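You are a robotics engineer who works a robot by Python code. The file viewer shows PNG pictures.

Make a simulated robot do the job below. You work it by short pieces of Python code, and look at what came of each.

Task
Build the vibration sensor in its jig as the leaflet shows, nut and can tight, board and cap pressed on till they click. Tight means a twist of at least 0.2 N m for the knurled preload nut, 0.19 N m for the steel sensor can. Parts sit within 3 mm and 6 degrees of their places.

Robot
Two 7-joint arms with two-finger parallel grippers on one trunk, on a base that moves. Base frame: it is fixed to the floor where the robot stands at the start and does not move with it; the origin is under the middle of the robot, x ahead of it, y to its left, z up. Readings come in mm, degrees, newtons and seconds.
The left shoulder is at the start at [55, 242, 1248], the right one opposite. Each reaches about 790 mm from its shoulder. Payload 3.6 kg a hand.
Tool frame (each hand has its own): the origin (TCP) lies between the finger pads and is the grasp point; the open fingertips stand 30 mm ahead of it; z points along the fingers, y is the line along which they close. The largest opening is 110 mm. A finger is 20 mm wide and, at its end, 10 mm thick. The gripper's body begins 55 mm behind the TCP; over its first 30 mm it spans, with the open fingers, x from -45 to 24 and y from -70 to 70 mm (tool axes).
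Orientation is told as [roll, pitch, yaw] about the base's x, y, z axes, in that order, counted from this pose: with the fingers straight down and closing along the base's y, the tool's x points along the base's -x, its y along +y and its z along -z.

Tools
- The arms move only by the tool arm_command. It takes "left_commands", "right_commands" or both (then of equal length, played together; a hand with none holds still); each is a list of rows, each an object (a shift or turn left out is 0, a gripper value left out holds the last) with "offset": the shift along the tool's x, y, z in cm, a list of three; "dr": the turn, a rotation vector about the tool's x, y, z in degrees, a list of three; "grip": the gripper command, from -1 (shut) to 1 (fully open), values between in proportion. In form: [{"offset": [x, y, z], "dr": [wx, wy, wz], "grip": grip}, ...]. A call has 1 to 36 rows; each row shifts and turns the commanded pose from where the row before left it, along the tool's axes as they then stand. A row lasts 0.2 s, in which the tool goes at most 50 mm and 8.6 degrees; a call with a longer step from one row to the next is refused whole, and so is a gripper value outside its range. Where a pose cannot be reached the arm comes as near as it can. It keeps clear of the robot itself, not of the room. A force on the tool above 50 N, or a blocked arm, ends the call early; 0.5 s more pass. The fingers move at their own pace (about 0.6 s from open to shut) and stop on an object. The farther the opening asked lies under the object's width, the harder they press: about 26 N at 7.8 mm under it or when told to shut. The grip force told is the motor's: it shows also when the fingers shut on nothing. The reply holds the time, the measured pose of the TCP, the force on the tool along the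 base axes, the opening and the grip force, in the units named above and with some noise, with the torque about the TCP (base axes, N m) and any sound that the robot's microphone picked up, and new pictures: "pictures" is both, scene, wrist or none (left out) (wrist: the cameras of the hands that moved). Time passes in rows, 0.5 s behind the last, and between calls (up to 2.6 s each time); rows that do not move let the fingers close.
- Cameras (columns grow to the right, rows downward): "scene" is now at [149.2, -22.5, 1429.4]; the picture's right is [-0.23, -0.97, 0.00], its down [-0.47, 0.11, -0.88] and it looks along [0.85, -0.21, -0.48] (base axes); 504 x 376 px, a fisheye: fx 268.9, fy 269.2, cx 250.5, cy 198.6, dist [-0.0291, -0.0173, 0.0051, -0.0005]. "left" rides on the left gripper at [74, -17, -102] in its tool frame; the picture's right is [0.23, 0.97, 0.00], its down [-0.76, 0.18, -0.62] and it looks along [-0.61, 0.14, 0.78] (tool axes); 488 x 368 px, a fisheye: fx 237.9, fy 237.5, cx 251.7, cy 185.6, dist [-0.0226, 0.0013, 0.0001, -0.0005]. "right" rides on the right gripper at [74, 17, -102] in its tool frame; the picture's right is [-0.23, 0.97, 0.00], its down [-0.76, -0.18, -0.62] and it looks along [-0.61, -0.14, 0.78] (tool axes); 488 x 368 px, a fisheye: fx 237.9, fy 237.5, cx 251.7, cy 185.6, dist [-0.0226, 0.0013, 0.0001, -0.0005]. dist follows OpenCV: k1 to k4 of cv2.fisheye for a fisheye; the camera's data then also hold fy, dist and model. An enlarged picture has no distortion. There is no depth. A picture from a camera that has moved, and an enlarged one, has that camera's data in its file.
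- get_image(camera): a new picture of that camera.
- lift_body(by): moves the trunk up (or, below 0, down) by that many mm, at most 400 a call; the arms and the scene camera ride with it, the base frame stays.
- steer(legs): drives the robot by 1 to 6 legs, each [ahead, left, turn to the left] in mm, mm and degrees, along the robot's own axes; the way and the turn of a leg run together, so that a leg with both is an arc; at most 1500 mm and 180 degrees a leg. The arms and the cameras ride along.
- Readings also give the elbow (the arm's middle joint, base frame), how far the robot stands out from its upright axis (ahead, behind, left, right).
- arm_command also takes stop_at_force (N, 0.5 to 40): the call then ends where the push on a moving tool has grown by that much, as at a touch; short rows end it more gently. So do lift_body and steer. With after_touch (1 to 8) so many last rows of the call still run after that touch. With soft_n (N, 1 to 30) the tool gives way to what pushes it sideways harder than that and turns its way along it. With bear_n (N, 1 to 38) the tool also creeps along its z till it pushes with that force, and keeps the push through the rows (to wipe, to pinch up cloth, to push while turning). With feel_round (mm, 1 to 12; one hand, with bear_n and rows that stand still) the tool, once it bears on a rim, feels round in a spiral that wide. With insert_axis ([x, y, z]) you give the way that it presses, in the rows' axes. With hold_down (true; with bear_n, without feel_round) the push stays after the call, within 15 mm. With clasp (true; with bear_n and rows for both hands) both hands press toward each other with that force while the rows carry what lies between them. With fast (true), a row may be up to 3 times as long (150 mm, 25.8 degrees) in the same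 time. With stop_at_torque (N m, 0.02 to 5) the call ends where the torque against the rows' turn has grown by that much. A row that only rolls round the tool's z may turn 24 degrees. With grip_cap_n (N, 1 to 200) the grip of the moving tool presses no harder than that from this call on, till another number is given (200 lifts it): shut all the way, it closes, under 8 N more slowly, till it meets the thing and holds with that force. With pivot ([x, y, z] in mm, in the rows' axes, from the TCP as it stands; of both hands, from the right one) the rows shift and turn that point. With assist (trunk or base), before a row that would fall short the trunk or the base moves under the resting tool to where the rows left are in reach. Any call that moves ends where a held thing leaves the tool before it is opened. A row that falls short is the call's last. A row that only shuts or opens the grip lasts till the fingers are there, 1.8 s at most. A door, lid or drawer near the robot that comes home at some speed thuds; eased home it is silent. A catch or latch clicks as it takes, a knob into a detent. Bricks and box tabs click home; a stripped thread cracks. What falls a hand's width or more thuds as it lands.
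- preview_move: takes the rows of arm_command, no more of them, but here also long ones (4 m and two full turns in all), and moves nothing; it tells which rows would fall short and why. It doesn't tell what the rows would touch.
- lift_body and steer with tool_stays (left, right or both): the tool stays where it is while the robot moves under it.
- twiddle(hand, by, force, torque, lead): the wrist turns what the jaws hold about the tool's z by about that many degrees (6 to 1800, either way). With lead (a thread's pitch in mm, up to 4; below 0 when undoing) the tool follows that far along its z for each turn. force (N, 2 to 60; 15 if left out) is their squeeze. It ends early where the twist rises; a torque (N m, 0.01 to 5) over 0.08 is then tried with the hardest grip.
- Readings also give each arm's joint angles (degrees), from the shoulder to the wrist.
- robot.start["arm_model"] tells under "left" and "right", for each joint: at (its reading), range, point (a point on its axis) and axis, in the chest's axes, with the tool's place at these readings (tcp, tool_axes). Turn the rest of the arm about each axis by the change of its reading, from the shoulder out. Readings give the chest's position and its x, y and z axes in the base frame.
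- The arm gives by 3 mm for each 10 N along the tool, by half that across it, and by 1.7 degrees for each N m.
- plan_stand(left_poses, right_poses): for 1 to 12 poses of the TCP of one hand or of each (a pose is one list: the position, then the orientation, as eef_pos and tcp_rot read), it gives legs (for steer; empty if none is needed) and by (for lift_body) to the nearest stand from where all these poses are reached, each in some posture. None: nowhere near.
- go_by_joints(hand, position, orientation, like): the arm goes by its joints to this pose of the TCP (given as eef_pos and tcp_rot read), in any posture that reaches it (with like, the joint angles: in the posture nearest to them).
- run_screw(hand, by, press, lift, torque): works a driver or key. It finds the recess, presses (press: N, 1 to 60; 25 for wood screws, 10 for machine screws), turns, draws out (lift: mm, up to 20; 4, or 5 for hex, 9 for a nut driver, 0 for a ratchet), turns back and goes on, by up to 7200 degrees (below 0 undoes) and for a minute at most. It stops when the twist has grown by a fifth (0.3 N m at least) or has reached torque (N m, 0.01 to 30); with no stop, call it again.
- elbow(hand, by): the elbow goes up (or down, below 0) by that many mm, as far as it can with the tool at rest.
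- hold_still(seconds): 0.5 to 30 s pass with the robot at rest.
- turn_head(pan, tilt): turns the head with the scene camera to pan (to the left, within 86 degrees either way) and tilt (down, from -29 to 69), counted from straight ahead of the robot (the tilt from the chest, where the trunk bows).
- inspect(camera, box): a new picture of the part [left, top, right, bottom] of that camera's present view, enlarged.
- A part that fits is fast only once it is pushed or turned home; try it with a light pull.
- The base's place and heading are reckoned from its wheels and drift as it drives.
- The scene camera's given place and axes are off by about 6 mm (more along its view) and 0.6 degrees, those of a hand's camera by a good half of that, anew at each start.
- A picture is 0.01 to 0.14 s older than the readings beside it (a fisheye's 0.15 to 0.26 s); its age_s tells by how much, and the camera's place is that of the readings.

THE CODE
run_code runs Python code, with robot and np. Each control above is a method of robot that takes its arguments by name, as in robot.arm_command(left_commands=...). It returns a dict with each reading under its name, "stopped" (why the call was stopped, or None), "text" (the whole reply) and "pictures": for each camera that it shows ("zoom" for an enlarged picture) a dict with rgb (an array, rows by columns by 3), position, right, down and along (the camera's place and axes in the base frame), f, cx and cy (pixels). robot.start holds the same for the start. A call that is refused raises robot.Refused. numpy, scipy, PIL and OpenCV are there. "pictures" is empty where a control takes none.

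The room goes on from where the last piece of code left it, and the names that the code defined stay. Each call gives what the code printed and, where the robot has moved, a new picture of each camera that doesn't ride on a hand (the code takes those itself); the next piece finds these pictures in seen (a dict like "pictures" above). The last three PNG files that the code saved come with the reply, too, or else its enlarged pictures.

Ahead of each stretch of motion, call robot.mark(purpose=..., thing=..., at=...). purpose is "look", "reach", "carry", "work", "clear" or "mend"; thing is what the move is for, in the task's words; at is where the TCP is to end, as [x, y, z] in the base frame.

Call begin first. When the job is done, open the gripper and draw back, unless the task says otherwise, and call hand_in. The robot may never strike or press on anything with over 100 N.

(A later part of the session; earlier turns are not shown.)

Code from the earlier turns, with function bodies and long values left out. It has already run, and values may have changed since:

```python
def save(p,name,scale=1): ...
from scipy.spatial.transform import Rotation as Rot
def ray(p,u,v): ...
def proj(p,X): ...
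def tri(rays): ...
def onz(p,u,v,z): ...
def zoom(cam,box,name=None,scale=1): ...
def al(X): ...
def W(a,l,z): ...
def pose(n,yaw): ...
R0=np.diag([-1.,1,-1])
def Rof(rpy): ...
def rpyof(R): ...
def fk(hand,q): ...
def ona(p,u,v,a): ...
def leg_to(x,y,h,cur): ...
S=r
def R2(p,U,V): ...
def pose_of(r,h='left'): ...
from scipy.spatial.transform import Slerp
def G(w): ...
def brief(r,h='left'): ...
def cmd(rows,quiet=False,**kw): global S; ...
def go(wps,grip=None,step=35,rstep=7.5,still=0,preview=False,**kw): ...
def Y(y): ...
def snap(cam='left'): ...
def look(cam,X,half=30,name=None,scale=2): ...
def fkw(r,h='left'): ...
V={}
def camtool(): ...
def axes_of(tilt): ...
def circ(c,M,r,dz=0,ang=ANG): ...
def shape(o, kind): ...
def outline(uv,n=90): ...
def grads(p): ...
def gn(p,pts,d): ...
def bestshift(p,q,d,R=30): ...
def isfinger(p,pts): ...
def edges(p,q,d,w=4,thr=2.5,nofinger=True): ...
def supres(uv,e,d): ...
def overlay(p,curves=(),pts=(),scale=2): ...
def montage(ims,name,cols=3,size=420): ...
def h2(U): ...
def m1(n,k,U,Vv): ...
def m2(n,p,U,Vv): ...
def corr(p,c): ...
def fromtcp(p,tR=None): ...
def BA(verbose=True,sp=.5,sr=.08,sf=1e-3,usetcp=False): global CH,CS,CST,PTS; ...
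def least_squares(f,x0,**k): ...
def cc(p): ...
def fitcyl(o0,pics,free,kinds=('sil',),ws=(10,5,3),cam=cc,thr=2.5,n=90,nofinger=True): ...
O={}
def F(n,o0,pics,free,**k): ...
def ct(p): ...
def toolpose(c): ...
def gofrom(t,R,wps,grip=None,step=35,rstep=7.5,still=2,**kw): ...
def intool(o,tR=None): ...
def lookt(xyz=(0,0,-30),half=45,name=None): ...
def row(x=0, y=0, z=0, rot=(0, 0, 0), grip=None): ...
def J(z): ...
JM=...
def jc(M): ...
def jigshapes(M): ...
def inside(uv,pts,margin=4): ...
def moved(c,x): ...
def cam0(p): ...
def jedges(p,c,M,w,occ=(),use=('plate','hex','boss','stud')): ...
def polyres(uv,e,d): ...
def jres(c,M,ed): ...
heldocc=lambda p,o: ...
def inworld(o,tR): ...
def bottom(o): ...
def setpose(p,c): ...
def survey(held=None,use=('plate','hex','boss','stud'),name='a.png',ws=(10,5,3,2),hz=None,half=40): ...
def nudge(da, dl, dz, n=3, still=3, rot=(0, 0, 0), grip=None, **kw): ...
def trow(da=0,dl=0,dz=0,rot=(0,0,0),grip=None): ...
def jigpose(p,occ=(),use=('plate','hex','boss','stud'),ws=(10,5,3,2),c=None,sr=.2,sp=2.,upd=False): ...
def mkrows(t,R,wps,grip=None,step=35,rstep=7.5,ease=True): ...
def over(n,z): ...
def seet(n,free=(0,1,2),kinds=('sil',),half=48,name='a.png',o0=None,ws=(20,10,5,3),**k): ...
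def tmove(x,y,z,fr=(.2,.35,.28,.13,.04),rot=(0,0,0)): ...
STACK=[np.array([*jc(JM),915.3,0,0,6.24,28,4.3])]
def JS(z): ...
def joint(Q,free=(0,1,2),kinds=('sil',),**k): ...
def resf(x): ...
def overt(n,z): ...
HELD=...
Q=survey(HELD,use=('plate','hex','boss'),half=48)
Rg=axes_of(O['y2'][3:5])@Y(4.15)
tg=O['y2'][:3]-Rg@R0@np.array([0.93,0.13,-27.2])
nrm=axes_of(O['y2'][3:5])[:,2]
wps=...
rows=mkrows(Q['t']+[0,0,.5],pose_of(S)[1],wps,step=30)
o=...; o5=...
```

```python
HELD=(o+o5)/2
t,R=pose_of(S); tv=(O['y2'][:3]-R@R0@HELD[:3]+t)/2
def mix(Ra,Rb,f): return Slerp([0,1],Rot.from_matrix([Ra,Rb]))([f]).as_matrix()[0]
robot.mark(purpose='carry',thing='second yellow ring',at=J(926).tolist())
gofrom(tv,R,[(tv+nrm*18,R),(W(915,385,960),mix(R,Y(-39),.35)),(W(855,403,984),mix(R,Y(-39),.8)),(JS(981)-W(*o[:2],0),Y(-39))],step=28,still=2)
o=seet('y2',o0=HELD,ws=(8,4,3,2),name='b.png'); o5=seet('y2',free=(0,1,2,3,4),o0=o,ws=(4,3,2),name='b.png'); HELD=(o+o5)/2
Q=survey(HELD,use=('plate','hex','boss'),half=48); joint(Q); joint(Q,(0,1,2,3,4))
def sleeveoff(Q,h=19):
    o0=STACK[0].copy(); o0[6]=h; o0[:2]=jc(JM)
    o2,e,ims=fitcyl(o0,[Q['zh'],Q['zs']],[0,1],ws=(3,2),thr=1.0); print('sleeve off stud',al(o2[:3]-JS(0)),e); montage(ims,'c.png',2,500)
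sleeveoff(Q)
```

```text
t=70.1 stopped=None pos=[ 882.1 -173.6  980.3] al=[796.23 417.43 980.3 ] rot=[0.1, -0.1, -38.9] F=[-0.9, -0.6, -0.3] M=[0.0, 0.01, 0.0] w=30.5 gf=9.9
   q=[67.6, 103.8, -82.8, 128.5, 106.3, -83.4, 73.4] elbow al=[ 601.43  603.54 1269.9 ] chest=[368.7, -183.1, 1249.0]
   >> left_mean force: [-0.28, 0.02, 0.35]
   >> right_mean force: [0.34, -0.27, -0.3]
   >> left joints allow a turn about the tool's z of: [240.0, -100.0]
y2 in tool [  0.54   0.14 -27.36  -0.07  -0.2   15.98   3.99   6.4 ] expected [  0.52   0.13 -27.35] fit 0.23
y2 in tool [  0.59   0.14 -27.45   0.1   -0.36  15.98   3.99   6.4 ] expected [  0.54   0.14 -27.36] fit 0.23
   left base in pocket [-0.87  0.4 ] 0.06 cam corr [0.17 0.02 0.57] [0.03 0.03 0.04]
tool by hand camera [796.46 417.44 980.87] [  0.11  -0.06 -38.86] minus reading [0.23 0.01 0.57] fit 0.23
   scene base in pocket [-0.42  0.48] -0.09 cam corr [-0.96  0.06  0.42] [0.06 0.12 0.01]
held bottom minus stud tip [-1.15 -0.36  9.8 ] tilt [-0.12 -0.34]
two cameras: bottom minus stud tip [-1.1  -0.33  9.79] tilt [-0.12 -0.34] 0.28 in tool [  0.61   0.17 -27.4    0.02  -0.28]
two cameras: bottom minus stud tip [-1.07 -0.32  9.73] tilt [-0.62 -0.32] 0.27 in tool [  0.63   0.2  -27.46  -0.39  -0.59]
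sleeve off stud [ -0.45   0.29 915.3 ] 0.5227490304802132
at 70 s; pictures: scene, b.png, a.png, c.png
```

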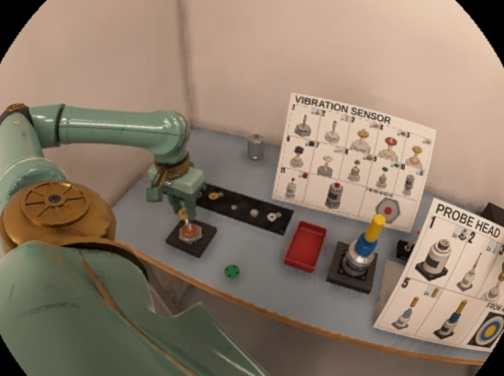

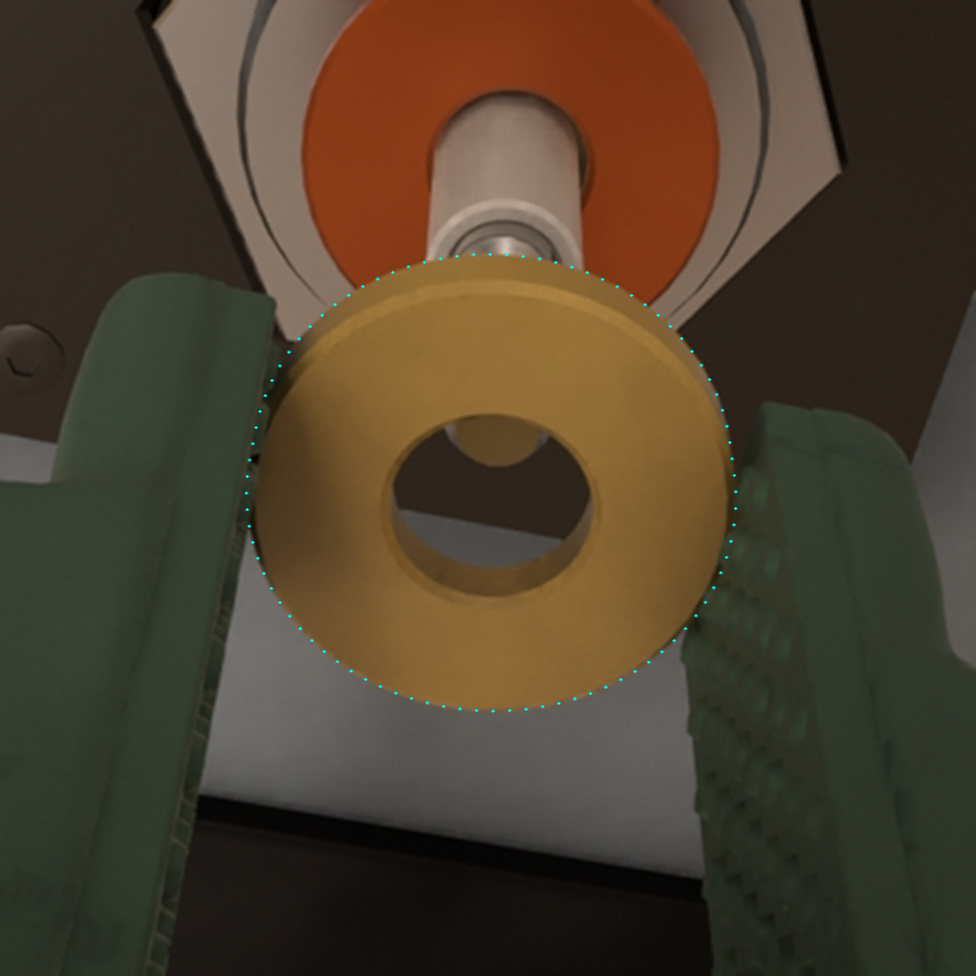

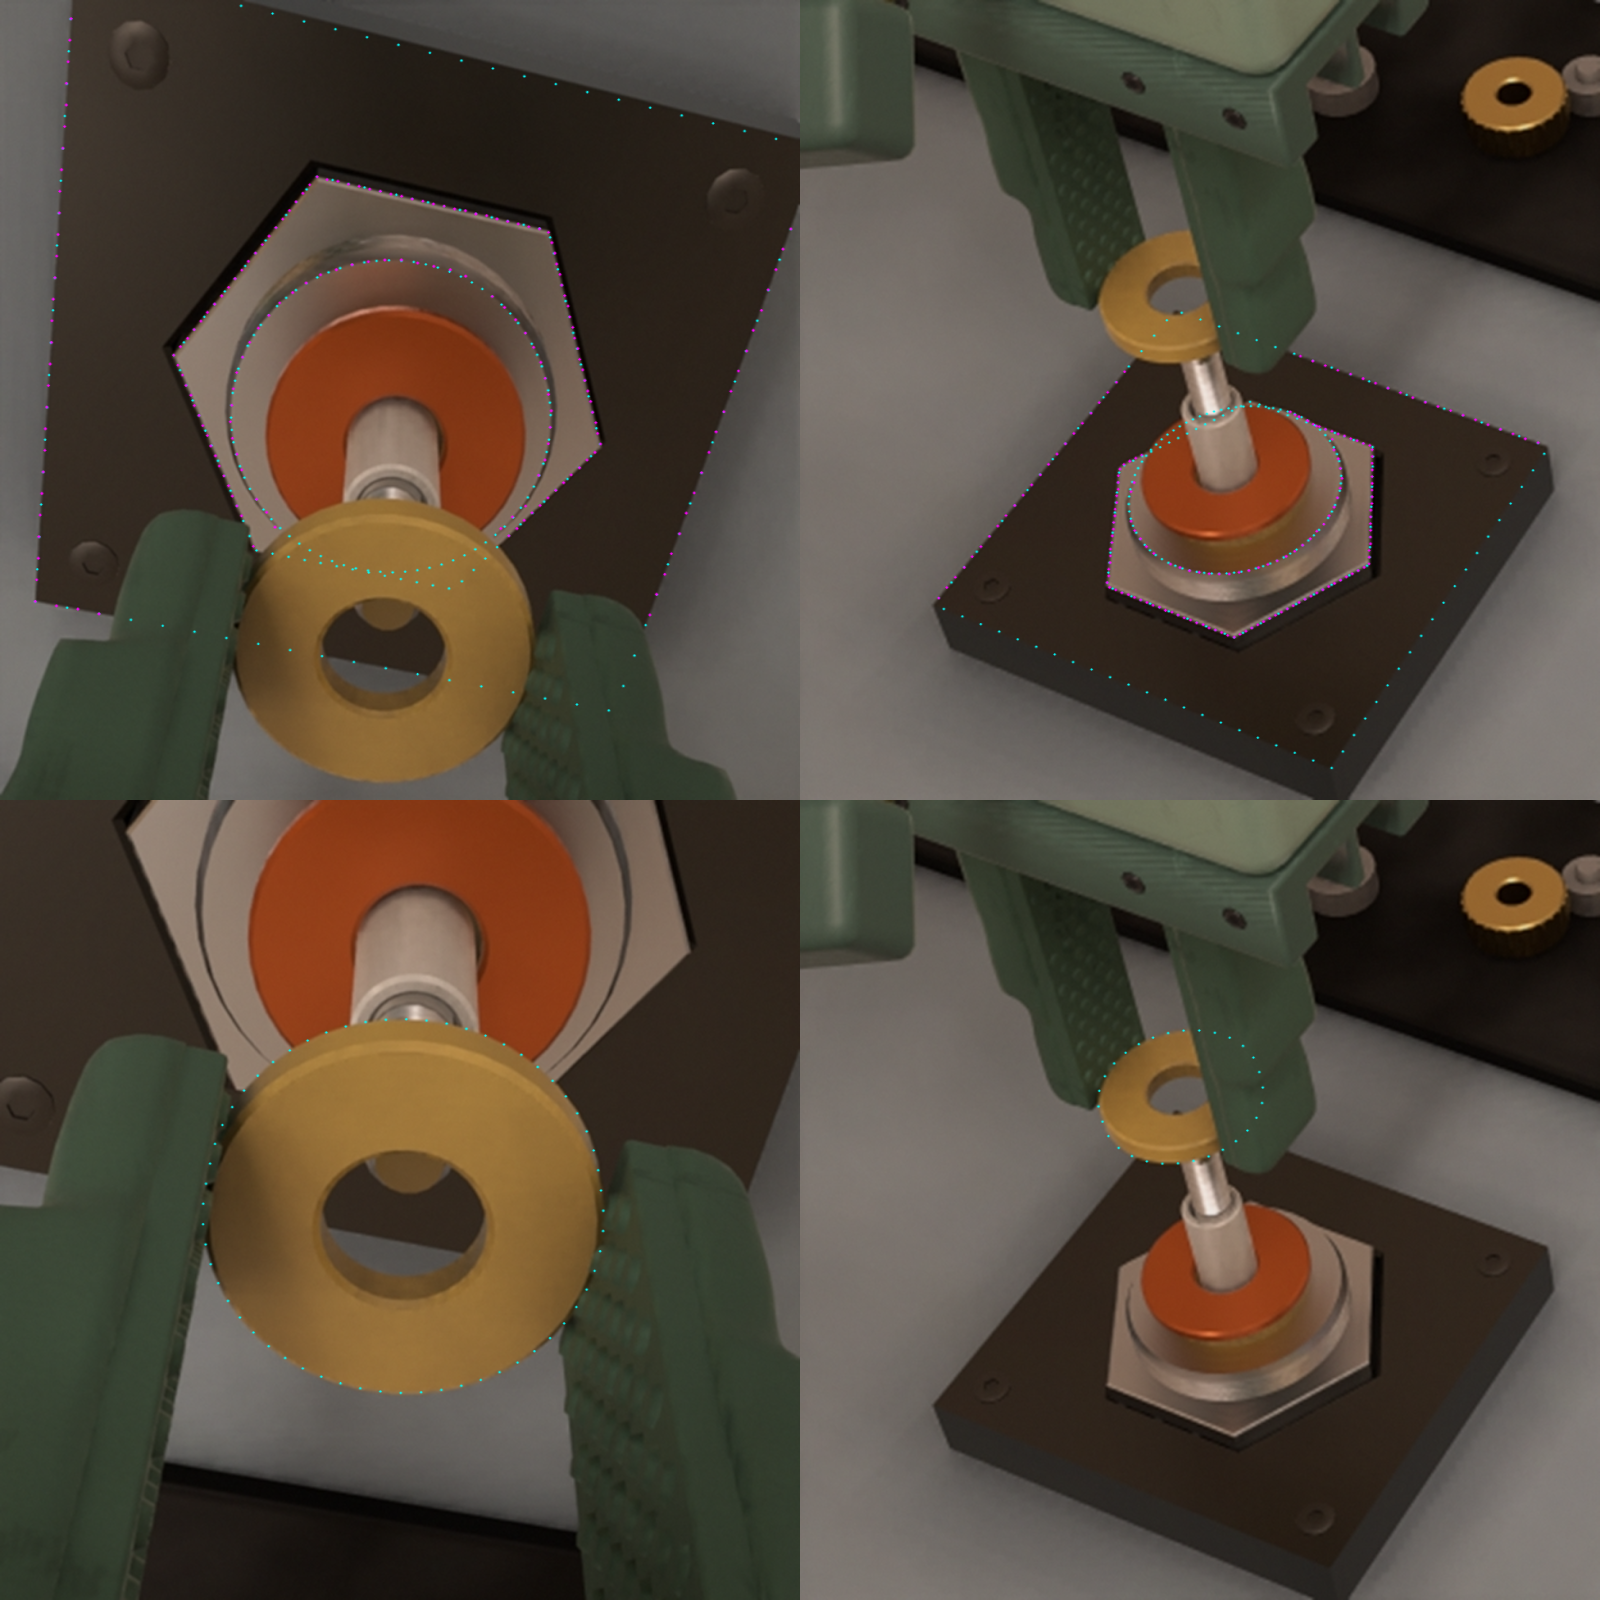

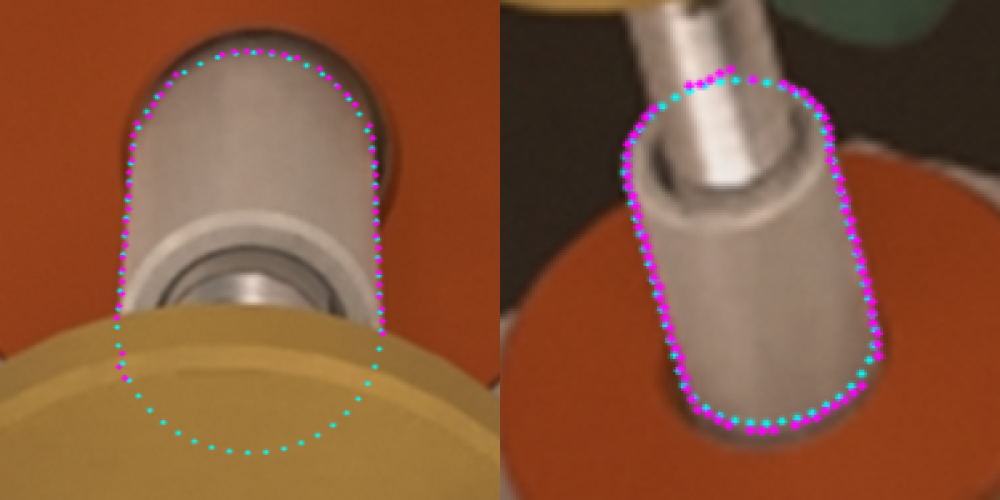

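```python
cmd([trow(0.05,-0.1,-2),trow(0,-0.1,-3.7)]+[trow(0,0,-4.0)]*5+[trow(0,0,-3.0),trow(0,0,-1.7),trow(0,0,-0.7),{},{}],stop_at_force=3)
Q=survey(HELD,use=('plate','hex','boss'),half=48)
```

```text
t=72.7 stopped=None pos=[ 882.8 -176.2  948.6] al=[798.41 415.85 948.6 ] rot=[0.1, -0.1, -38.9] F=[-0.3, -0.5, -1.1] M=[0.02, -0.01, 0.0] w=30.5 gf=9.9
   q=[65.1, 101.0, -86.3, 126.4, 100.1, -77.5, 73.1] elbow al=[ 613.47  601.02 1263.3 ] chest=[368.6, -183.0, 1249.0]
   >> left_mean force: [-0.29, -0.19, -0.06]
   >> right_mean force: [0.09, 0.19, 0.06]
   >> left joints allow a turn about the tool's z of: [240.0, -100.0]
   left base in pocket [-0.82  0.43] -0.01 cam corr [-0.44 -0.15  1.15] [0.05 0.05 0.1 ]
tool by hand camera [798.03 415.69 949.75] [  0.1   -0.03 -38.8 ] minus reading [-0.38 -0.15  1.15] fit 0.24
   scene base in pocket [-0.5   0.44] -0.03 cam corr [-1.   -0.19  0.55] [0.06 0.09 0.04]
held bottom minus stud tip [  0.35  -2.14 -21.33] tilt [-0.1  -0.32]
at 73 s; pictures: scene, a.png
```

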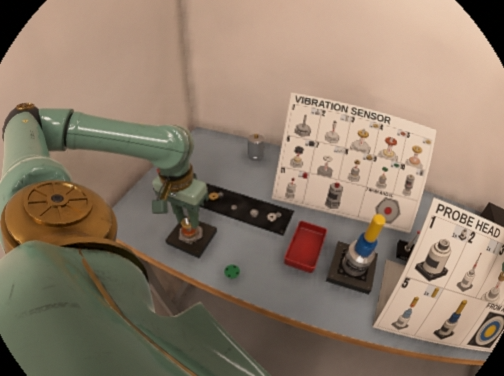

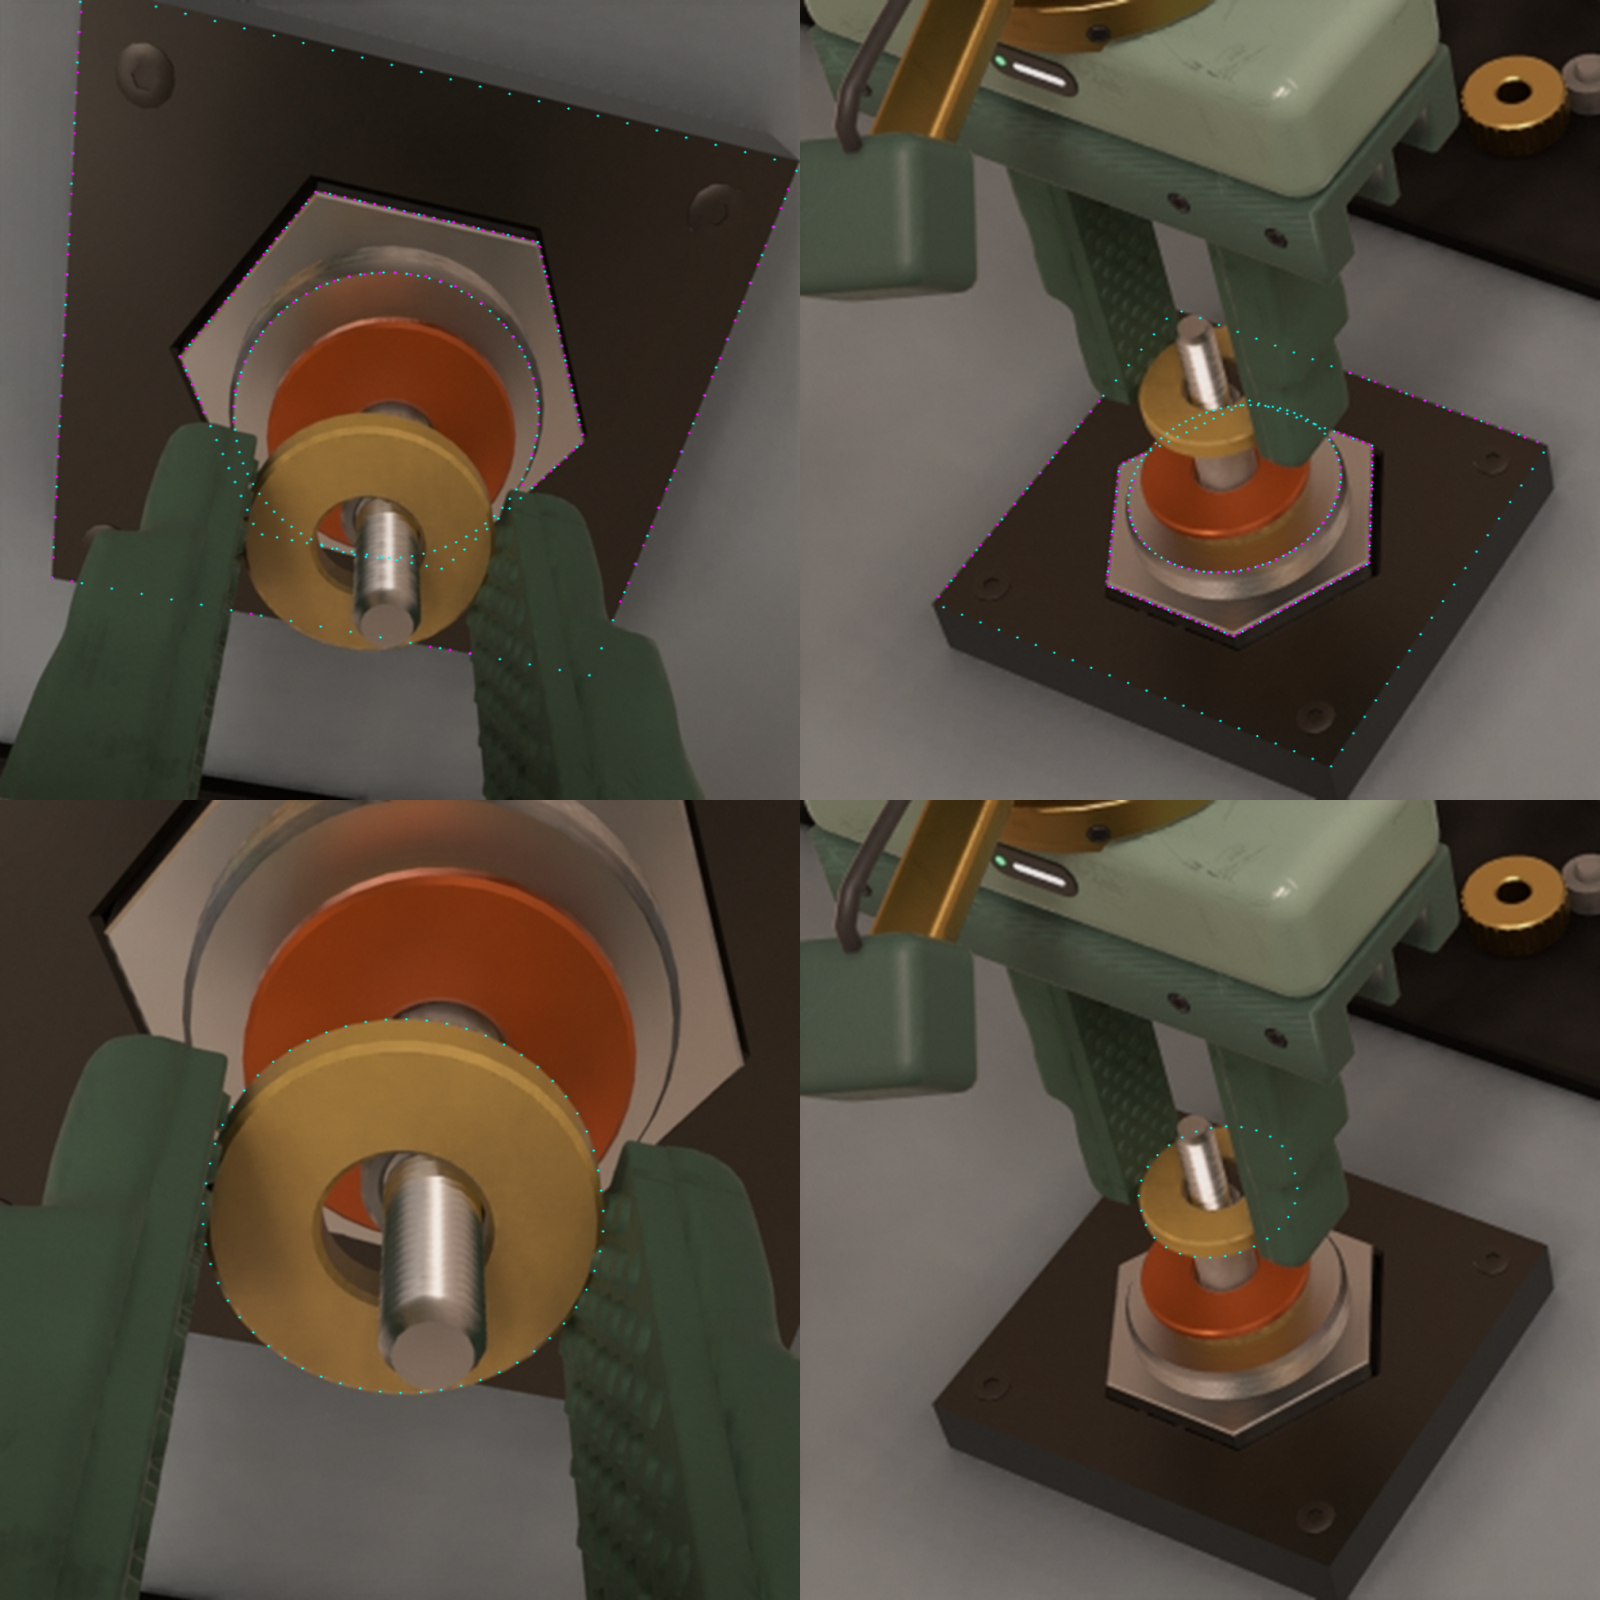

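```python
SLV=np.array([-0.3,0.25])
cmd([trow(-0.45,1.4,-0.5),trow(-0.2,0.75,-0.5),{},{}])
Q=survey(HELD,use=('plate','hex','boss'),half=48); off=al(bottom(Q['ow'])-JS(JM['sz'])); d=SLV-off[:2]; print('to go',d)
if np.linalg.norm(d)<0.9:
    cmd([trow(d[0]*.9,d[1]*.9,-0.4)]+[trow(0,0,-0.8)]*4+[trow(0,0,-2)]+[trow(0,0,-4)]*3+[trow(0,0,-3),trow(0,0,-1.5)]+[trow(0,0,-0.8)]*6+[{},{}],stop_at_force=3)
    Q=survey(HELD,use=('plate','hex','boss'),half=48)
```

```text
t=73.6 stopped=None pos=[ 882.7 -173.4  947.7] al=[796.57 417.97 947.7 ] rot=[0.1, 0.0, -38.8] F=[-0.7, -0.1, 0.0] M=[0.01, 0.01, -0.04] w=30.5 gf=10.3
   q=[64.8, 101.3, -86.7, 126.4, 99.6, -76.8, 72.6] elbow al=[ 611.95  600.83 1268.1 ] chest=[368.6, -183.0, 1249.0]
   >> left_mean force: [-0.02, -0.32, -0.25]
   >> right_mean force: [0.55, -0.16, 0.04]
   >> left joints allow a turn about the tool's z of: [240.0, -100.0]
   left base in pocket [-0.8  0.4] 0.07 cam corr [0.72 0.35 0.39] [0.04 0.02 0.03]
tool by hand camera [797.33 418.31 948.09] [  0.12   0.04 -38.77] minus reading [0.76 0.34 0.39] fit 0.2
   scene base in pocket [-0.47  0.4 ] -0.07 cam corr [-0.99 -0.22  0.52] [0.07 0.06 0.01]
held bottom minus stud tip [ -0.4    0.51 -22.99] tilt [-0.05 -0.27]
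to go [ 0.1  -0.26]
t=76.7 stopped=stopped in row 13 (left hand): the force on the tool changed by as much as was asked; the commanded pose now lies on the row's line, as far along as the tool got pos=[ 883.7 -171.9  927.9] al=[796.41 419.76 927.9 ] rot=[0.1, 0.1, -38.9] F=[0.4, -0.7, -0.1] M=[-0.05, 0.0, -0.01] w=30.5 gf=9.9
   q=[63.0, 99.6, -88.7, 124.6, 95.9, -72.8, 71.9] elbow al=[ 618.49  597.49 1262.2 ] chest=[368.5, -183.0, 1249.0]
   >> left joints allow a turn about the tool's z of: [240.0, -100.0]
   >> stopped in row 13 (left hand): the force on the tool changed by as much as was asked; the commanded pose now lies on the row's line, as far along as the tool got
   left base in pocket [-0.68  0.42] 0.0 cam corr [ 1.55 -1.08 -0.27] [0.06 0.03 0.11]
tool by hand camera [797.99 418.66 927.64] [  0.12   0.16 -38.79] minus reading [ 1.57 -1.1  -0.26] fit 0.23
   scene base in pocket [-0.56  0.45] 0.02 cam corr [-0.96  0.2   0.2 ] [0.04 0.05 0.02]
held bottom minus stud tip [  0.07   0.85 -43.44] tilt [ 0.03 -0.18]
at 77 s; pictures: scene, a.png
```

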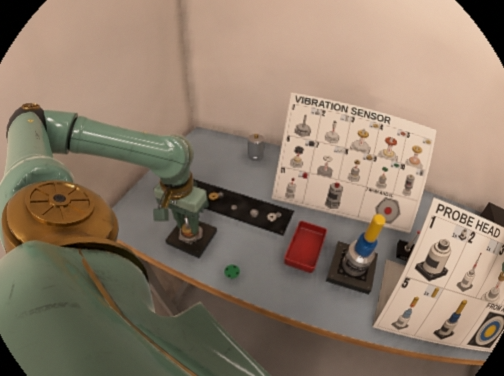

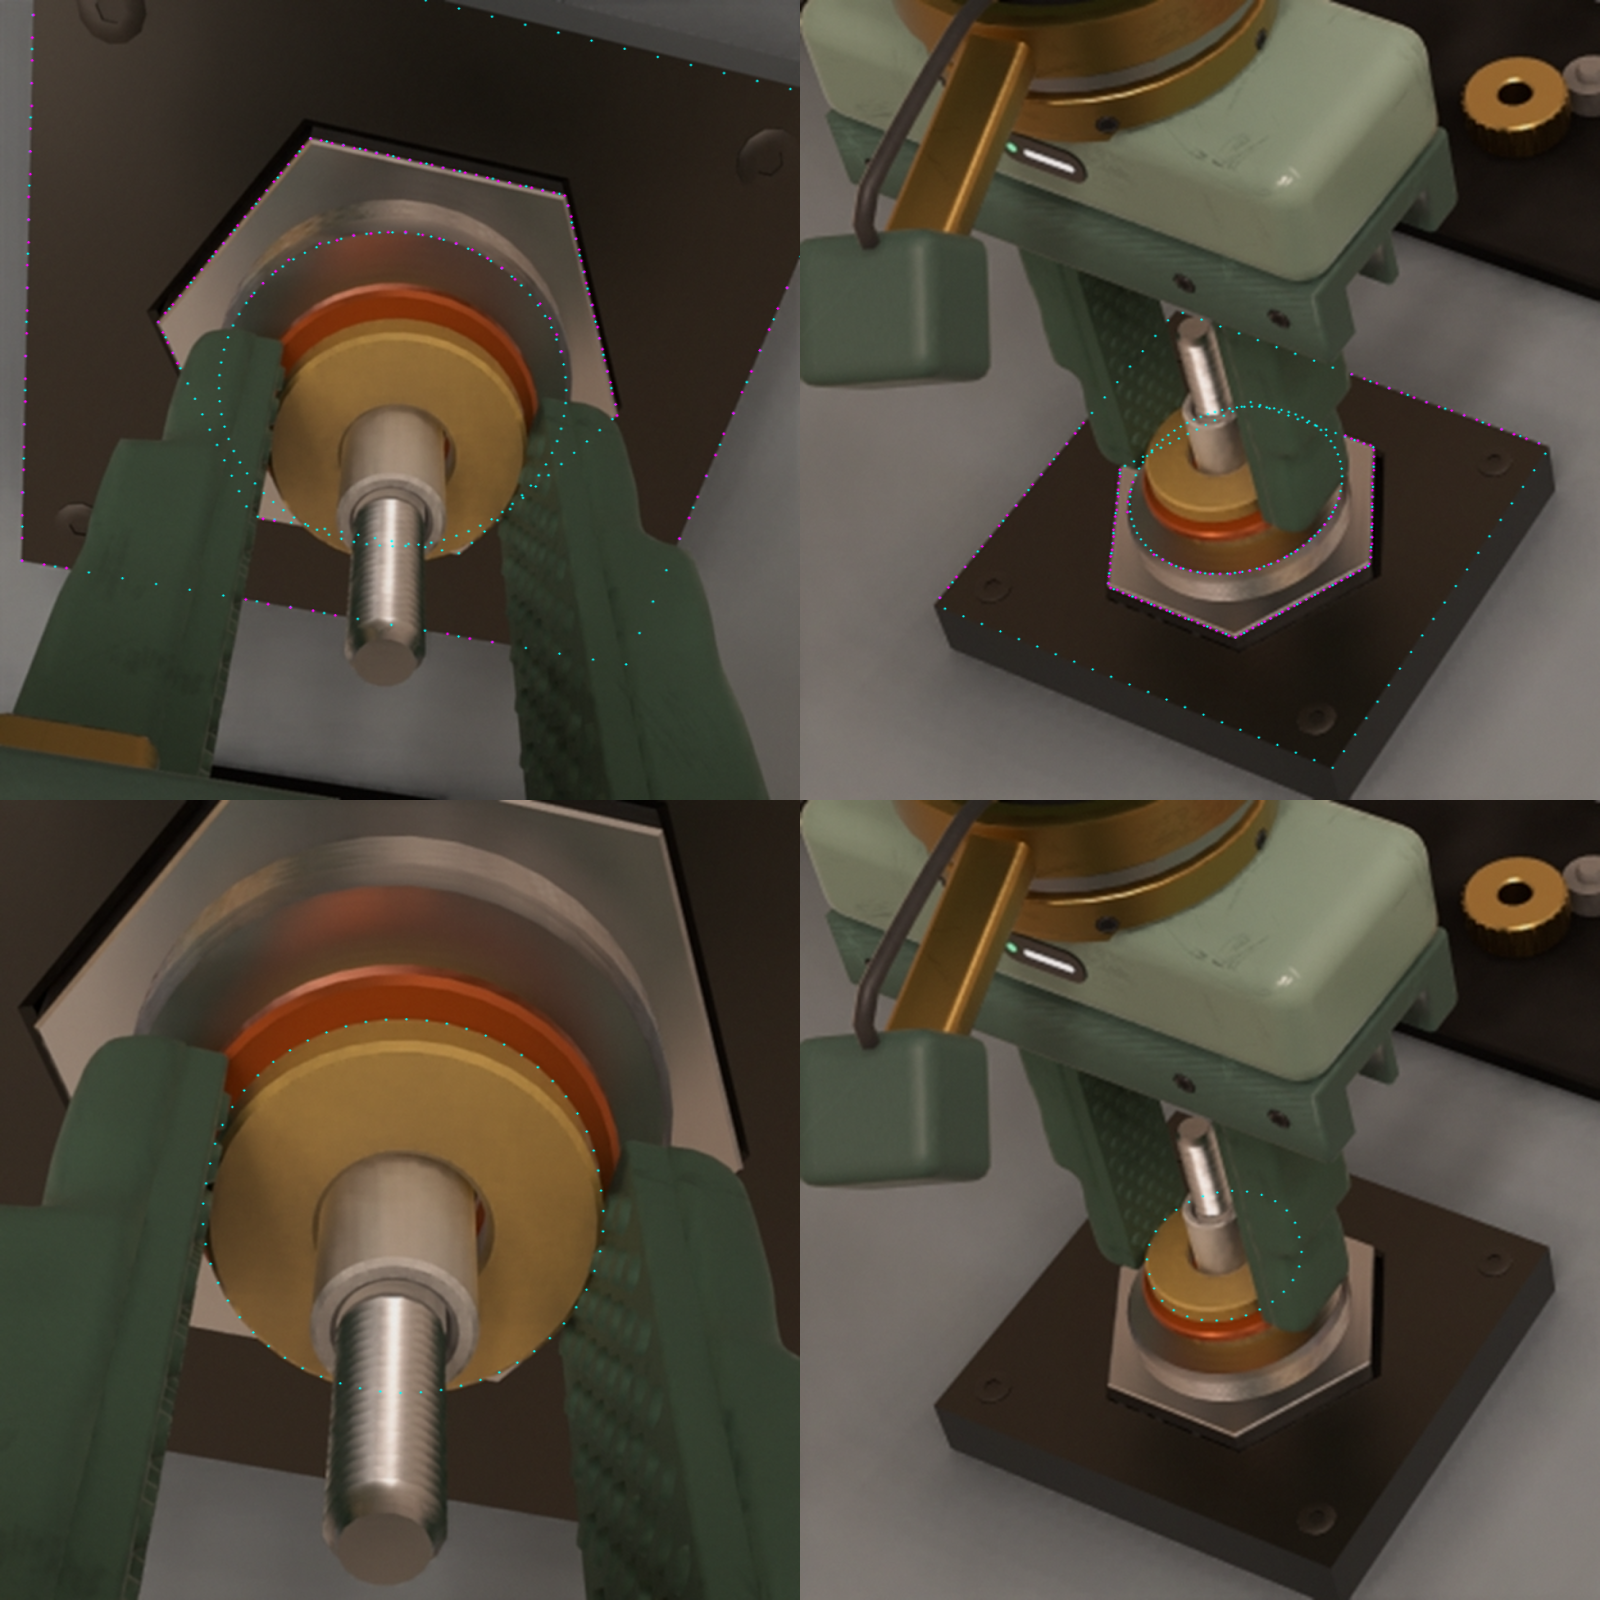

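```python
STACK.append(np.array([*jc(JM),899.3,0,0,16,4,6.6]))
robot.mark(purpose='clear',thing='second yellow ring',at=Q['t'].tolist())
cmd([trow(0,0,0.3,grip=G(54)),{'grip':G(54)}],quiet=True)
robot.mark(purpose='reach',thing='dark mass',at=overt('mass',901).tolist())
gofrom(Q['t']+[0,0,.3],pose_of(S)[1],[(W(803,420,938),Y(-39)),(W(828,433,943),Y(-39)),(W(925,512,940),Y(-39)),(overt('mass',924),Y(-39))],step=30)
o=seet('mass',kinds=('top','hole'),thr=1.2,half=55); zs=look('scene',J(905),30,'b.png')
```

```text
t=80.0 stopped=None pos=[1079.6 -180.1  925.1] al=[954.22 536.12 925.1 ] rot=[0.1, -0.1, -38.8] F=[-0.1, -0.7, 0.9] M=[0.0, -0.01, -0.01] w=53.5 gf=0.1
   q=[64.2, 84.2, -80.2, 74.5, 115.8, -80.8, 35.5] elbow al=[ 685.25  567.76 1218.8 ] chest=[368.6, -183.0, 1249.0]
   >> left_mean force: [0.24, -0.33, -0.19]
   >> right_mean force: [-0.21, -0.14, -0.66]
   >> left joints allow a turn about the tool's z of: [200.0, -130.0]
mass in tool [  1.08   1.41 -41.94  -0.1    0.1   20.01  18.     6.69] expected [  1.07   0.05 -42.  ] fit 0.3
at 80 s; pictures: scene, a.png, b.png
```

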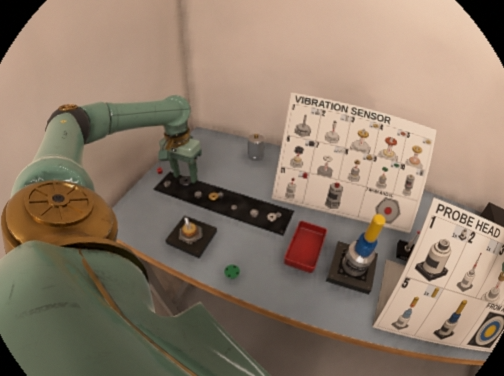

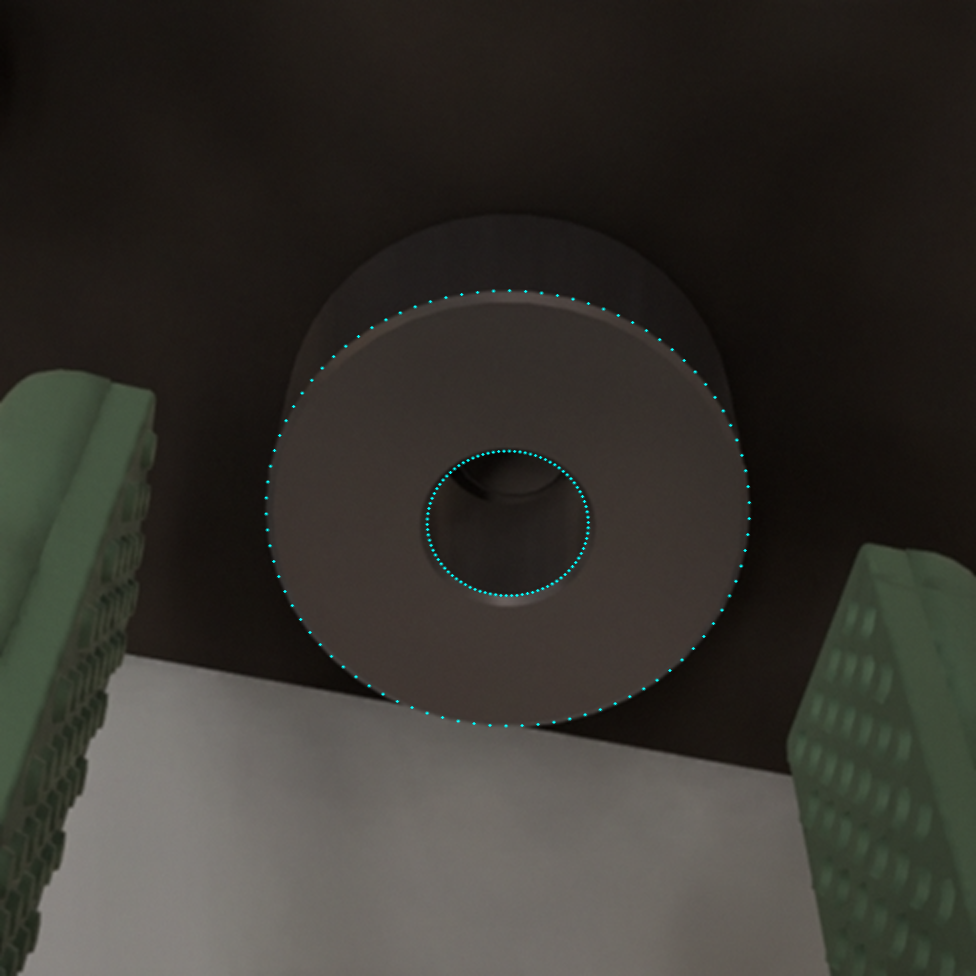

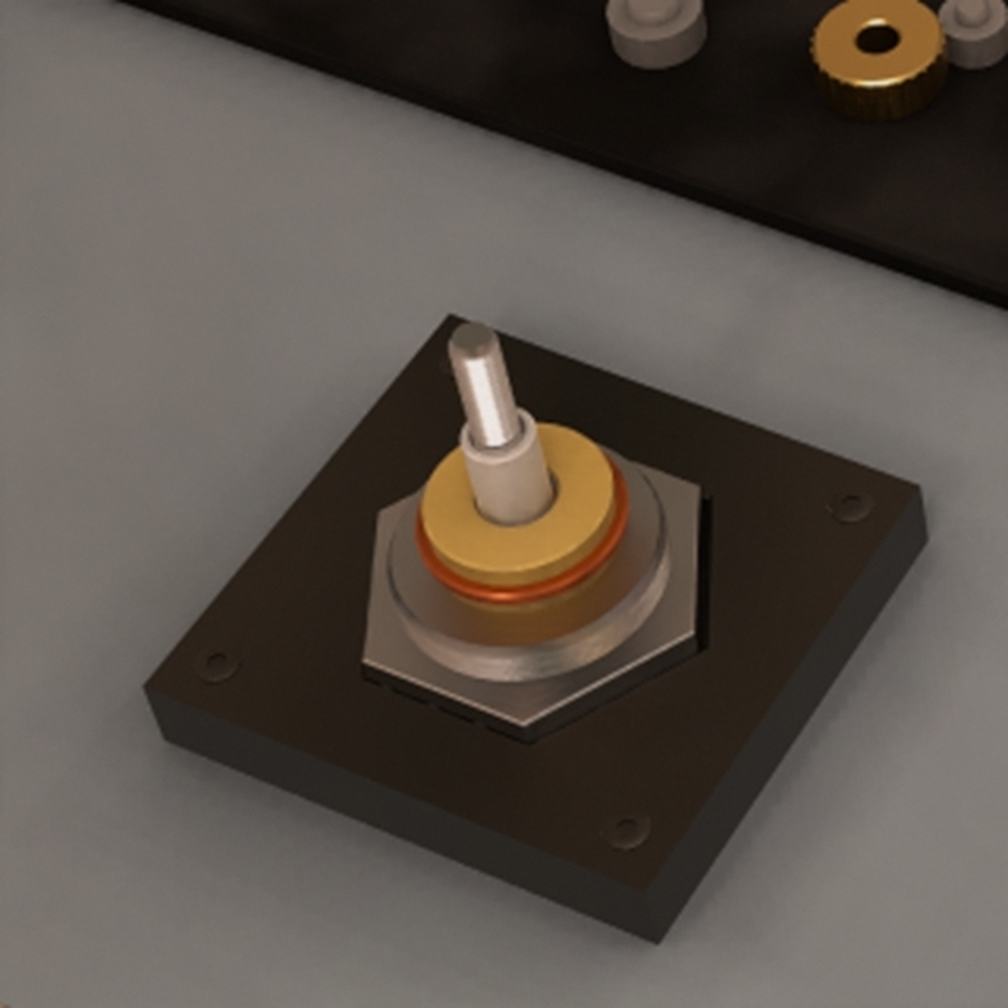

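```python
V['G_cap']=look('left',O['cap'][:3],60); V['G_full']=snap()
cmd(tmove(0.1,0.9,-24.0,fr=(.17,.3,.28,.15,.07,.03))+[{}])
o=seet('mass',o0=[0.9,0,-17.9,0,0,*O['mass'][5:]],kinds=('top','hole'),thr=1.2,half=58)
if abs(o[1]-.13)<1.5 and abs(o[0]-.9)<2 and -20<o[2]<-15:
    cmd([{'grip':-1},{},{}],grip_cap_n=22)
    o=seet('mass',o0=[o[0],0,*o[2:]],ws=(12,6,3,2),name='b.png',kinds=('top','hole'),thr=1.2,half=58); o5=seet('mass',free=(0,1,2,3,4),o0=o,ws=(4,3,2),name='b.png',kinds=('top','hole'),thr=1.2,half=58)
```

```text
t=81.5 stopped=None pos=[1080.6 -179.7  901.5] al=[954.75 537.06 901.5 ] rot=[0.1, -0.1, -38.8] F=[-0.7, -0.5, -0.5] M=[0.01, -0.03, 0.0] w=53.5 gf=0.1
   q=[61.6, 82.3, -81.1, 71.9, 115.1, -76.5, 33.0] elbow al=[ 688.09  560.55 1210.2 ] chest=[368.7, -183.0, 1249.0]
   >> left joints allow a turn about the tool's z of: [200.0, -140.0]
mass in tool [  1.85   0.93 -18.22   0.     0.    20.01  18.     6.69] expected [0.9, 0, -17.9] fit 0.29
t=82.7 stopped=None pos=[1080.7 -179.6  901. ] al=[954.77 537.2  901.  ] rot=[0.1, 0.0, -38.8] F=[-0.3, 0.7, -0.3] M=[0.01, -0.01, 0.01] w=39.8 gf=20.9
   q=[61.5, 82.2, -81.0, 71.7, 115.2, -76.6, 32.9] elbow al=[ 688.09  560.55 1210.2 ] chest=[368.7, -182.9, 1249.0]
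   >> left_mean force: [-0.26, 0.07, 0.06]
   >> right_mean force: [0.07, 0.05, -0.27]
   >> left joints allow a turn about the tool's z of: [200.0, -140.0]
mass in tool [  0.82   0.16 -17.61   0.     0.    20.01  18.     6.69] expected [np.float64(1.8542841204328884), 0, np.float64(-18.22156437613245)] fit 0.27
mass in tool [  0.85   0.16 -17.67  -0.19  -0.01  20.01  18.     6.69] expected [  0.82   0.16 -17.61] fit 0.26
at 83 s; pictures: scene, a.png, b.png
```

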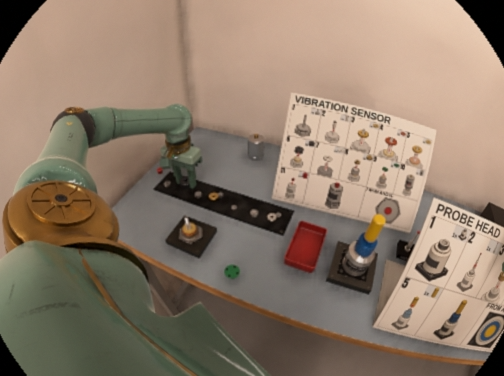

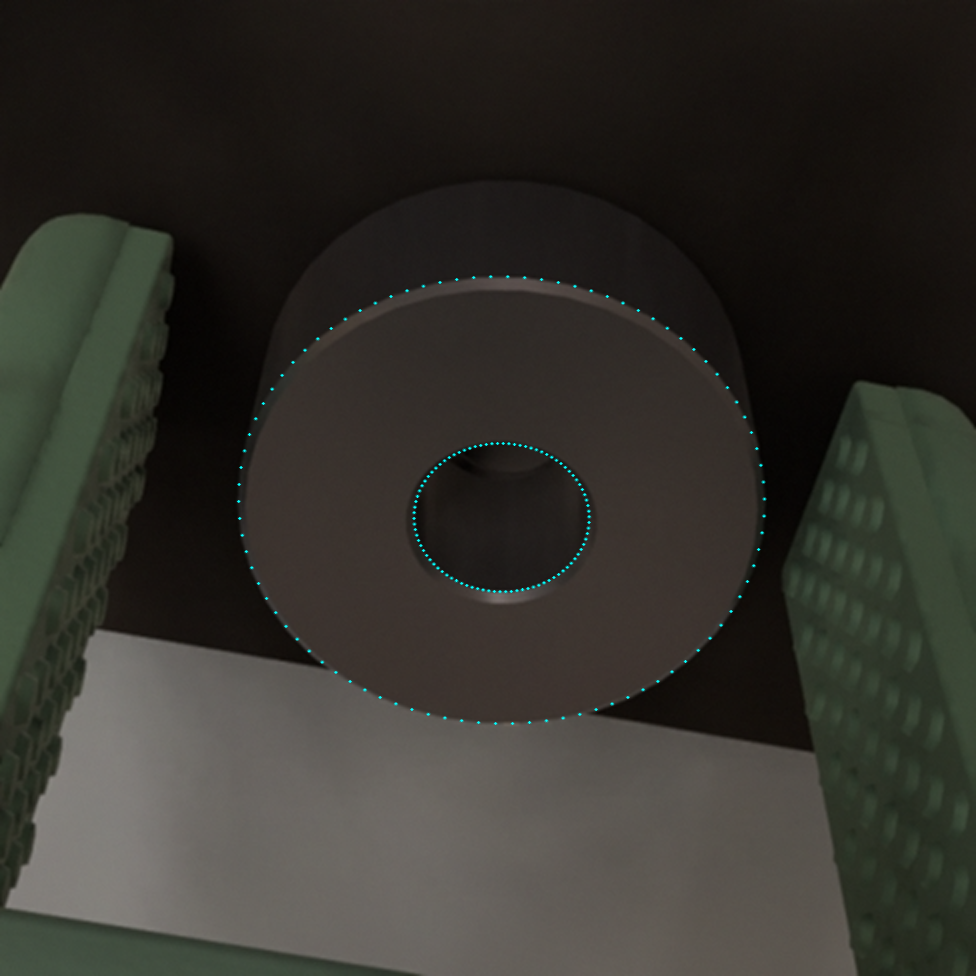

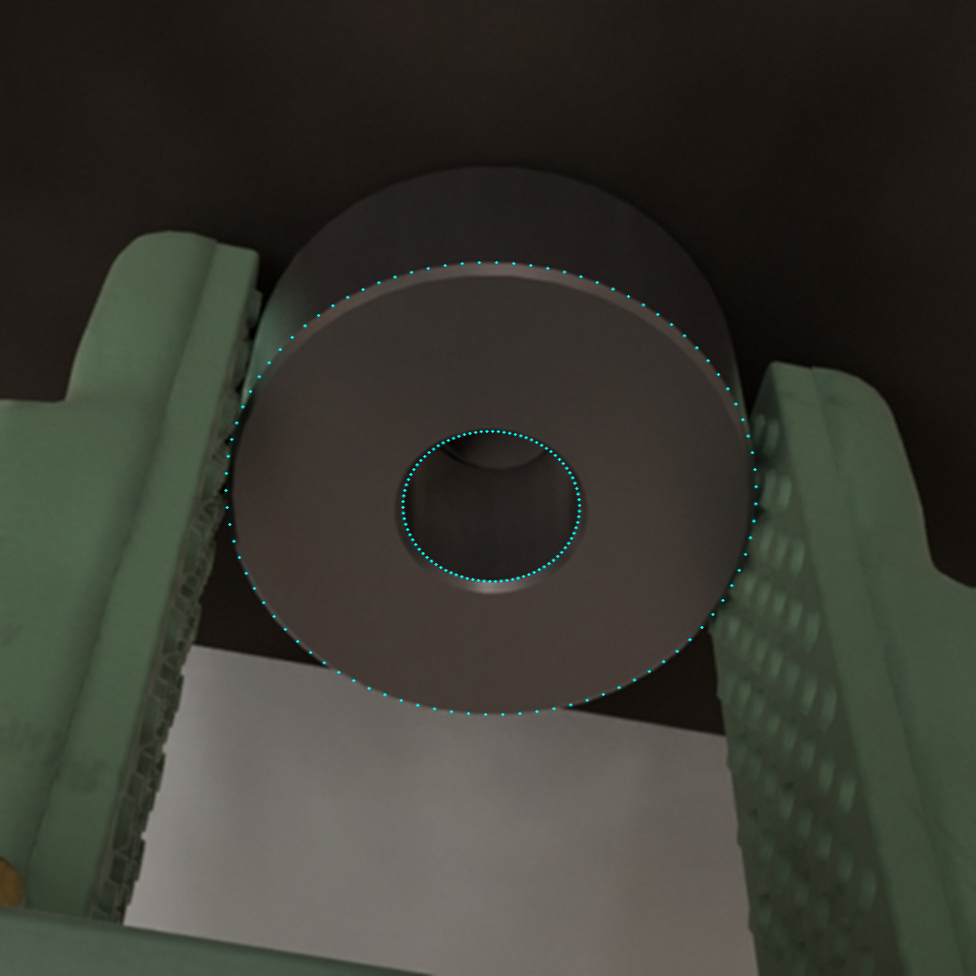

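```python
HELD=(o+o5)/2; HELD[6]=17
t,R=pose_of(S); tv=(O['mass'][:3]-R@R0@HELD[:3]+t)/2
robot.mark(purpose='carry',thing='dark mass',at=J(935).tolist())
gofrom(tv,R,[(tv+[0,0,24],Y(-39)),(W(925,514,962),Y(-39)),(W(850,457,989),Y(-39)),(JS(986)-W(*o[:2],0),Y(-39))],step=28,still=3)
o=seet('mass',o0=HELD,ws=(8,4,3,2),name='b.png',kinds=('top','hole'),thr=1.2,half=58); o5=seet('mass',free=(0,1,2,3,4),o0=o,ws=(4,3,2),name='b.png',kinds=('top','hole'),thr=1.2,half=58); HELD=(o+o5)/2
HELD=seet('mass',free=(6,),o0=HELD,ws=(6,3,2),name='b.png',half=58)
Q=survey(HELD,use=('plate','hex','boss'),half=58); joint(Q); joint(Q,(0,1,2,3,4)); sleeveoff(Q,14)
```

```text
t=85.8 stopped=None pos=[ 882.2 -170.7  985.2] al=[794.49 419.76 985.2 ] rot=[0.1, 0.0, -38.8] F=[0.2, 0.8, -3.2] M=[-0.02, 0.02, 0.03] w=39.8 gf=21.0
   q=[66.5, 104.8, -81.5, 129.2, 106.7, -83.1, 73.2] elbow al=[ 596.46  607.49 1275.8 ] chest=[368.8, -182.9, 1249.3]
   >> left_mean force: [-0.13, 0.2, -3.24]
   >> right_mean force: [-0.17, -0.32, -0.24]
   >> left joints allow a turn about the tool's z of: [240.0, -100.0]
mass in tool [  0.89   0.18 -17.7   -0.1   -0.01  20.01  17.     6.69] expected [  0.83   0.16 -17.64] fit 0.25
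mass in tool [  0.95   0.19 -17.81  -0.27  -0.14  20.01  17.     6.69] expected [  0.89   0.18 -17.7 ] fit 0.25
mass in tool [  0.92   0.18 -17.75  -0.18  -0.07  20.01  16.72   6.69] expected [  0.92   0.18 -17.75] fit 0.25
   left base in pocket [-0.65  0.41] 0.06 cam corr [-0.04 -0.79 -0.35] [ 0.04  0.01 -0.02]
tool by hand camera [794.5  418.93 984.85] [  0.13   0.03 -38.82] minus reading [ 0.01 -0.83 -0.35] fit 0.22
   scene base in pocket [-0.39  0.51] -0.05 cam corr [-0.73  0.14  0.32] [0.05 0.24 0.03]
held bottom minus stud tip [-3.02  1.12 10.7 ] tilt [-0.07  0.01]
two cameras: bottom minus stud tip [-3.07  1.13 10.77] tilt [-0.07  0.01] 0.29 in tool [  0.88   0.2  -17.68  -0.18  -0.07]
two cameras: bottom minus stud tip [-3.16  1.04 10.9 ] tilt [-0.44  0.74] 0.28 in tool [  0.89   0.32 -17.55  -0.93   0.26]
sleeve off stud [ -0.42  -0.51 915.3 ] 0.5754195927090109
at 86 s; pictures: scene, b.png, a.png, c.png
```

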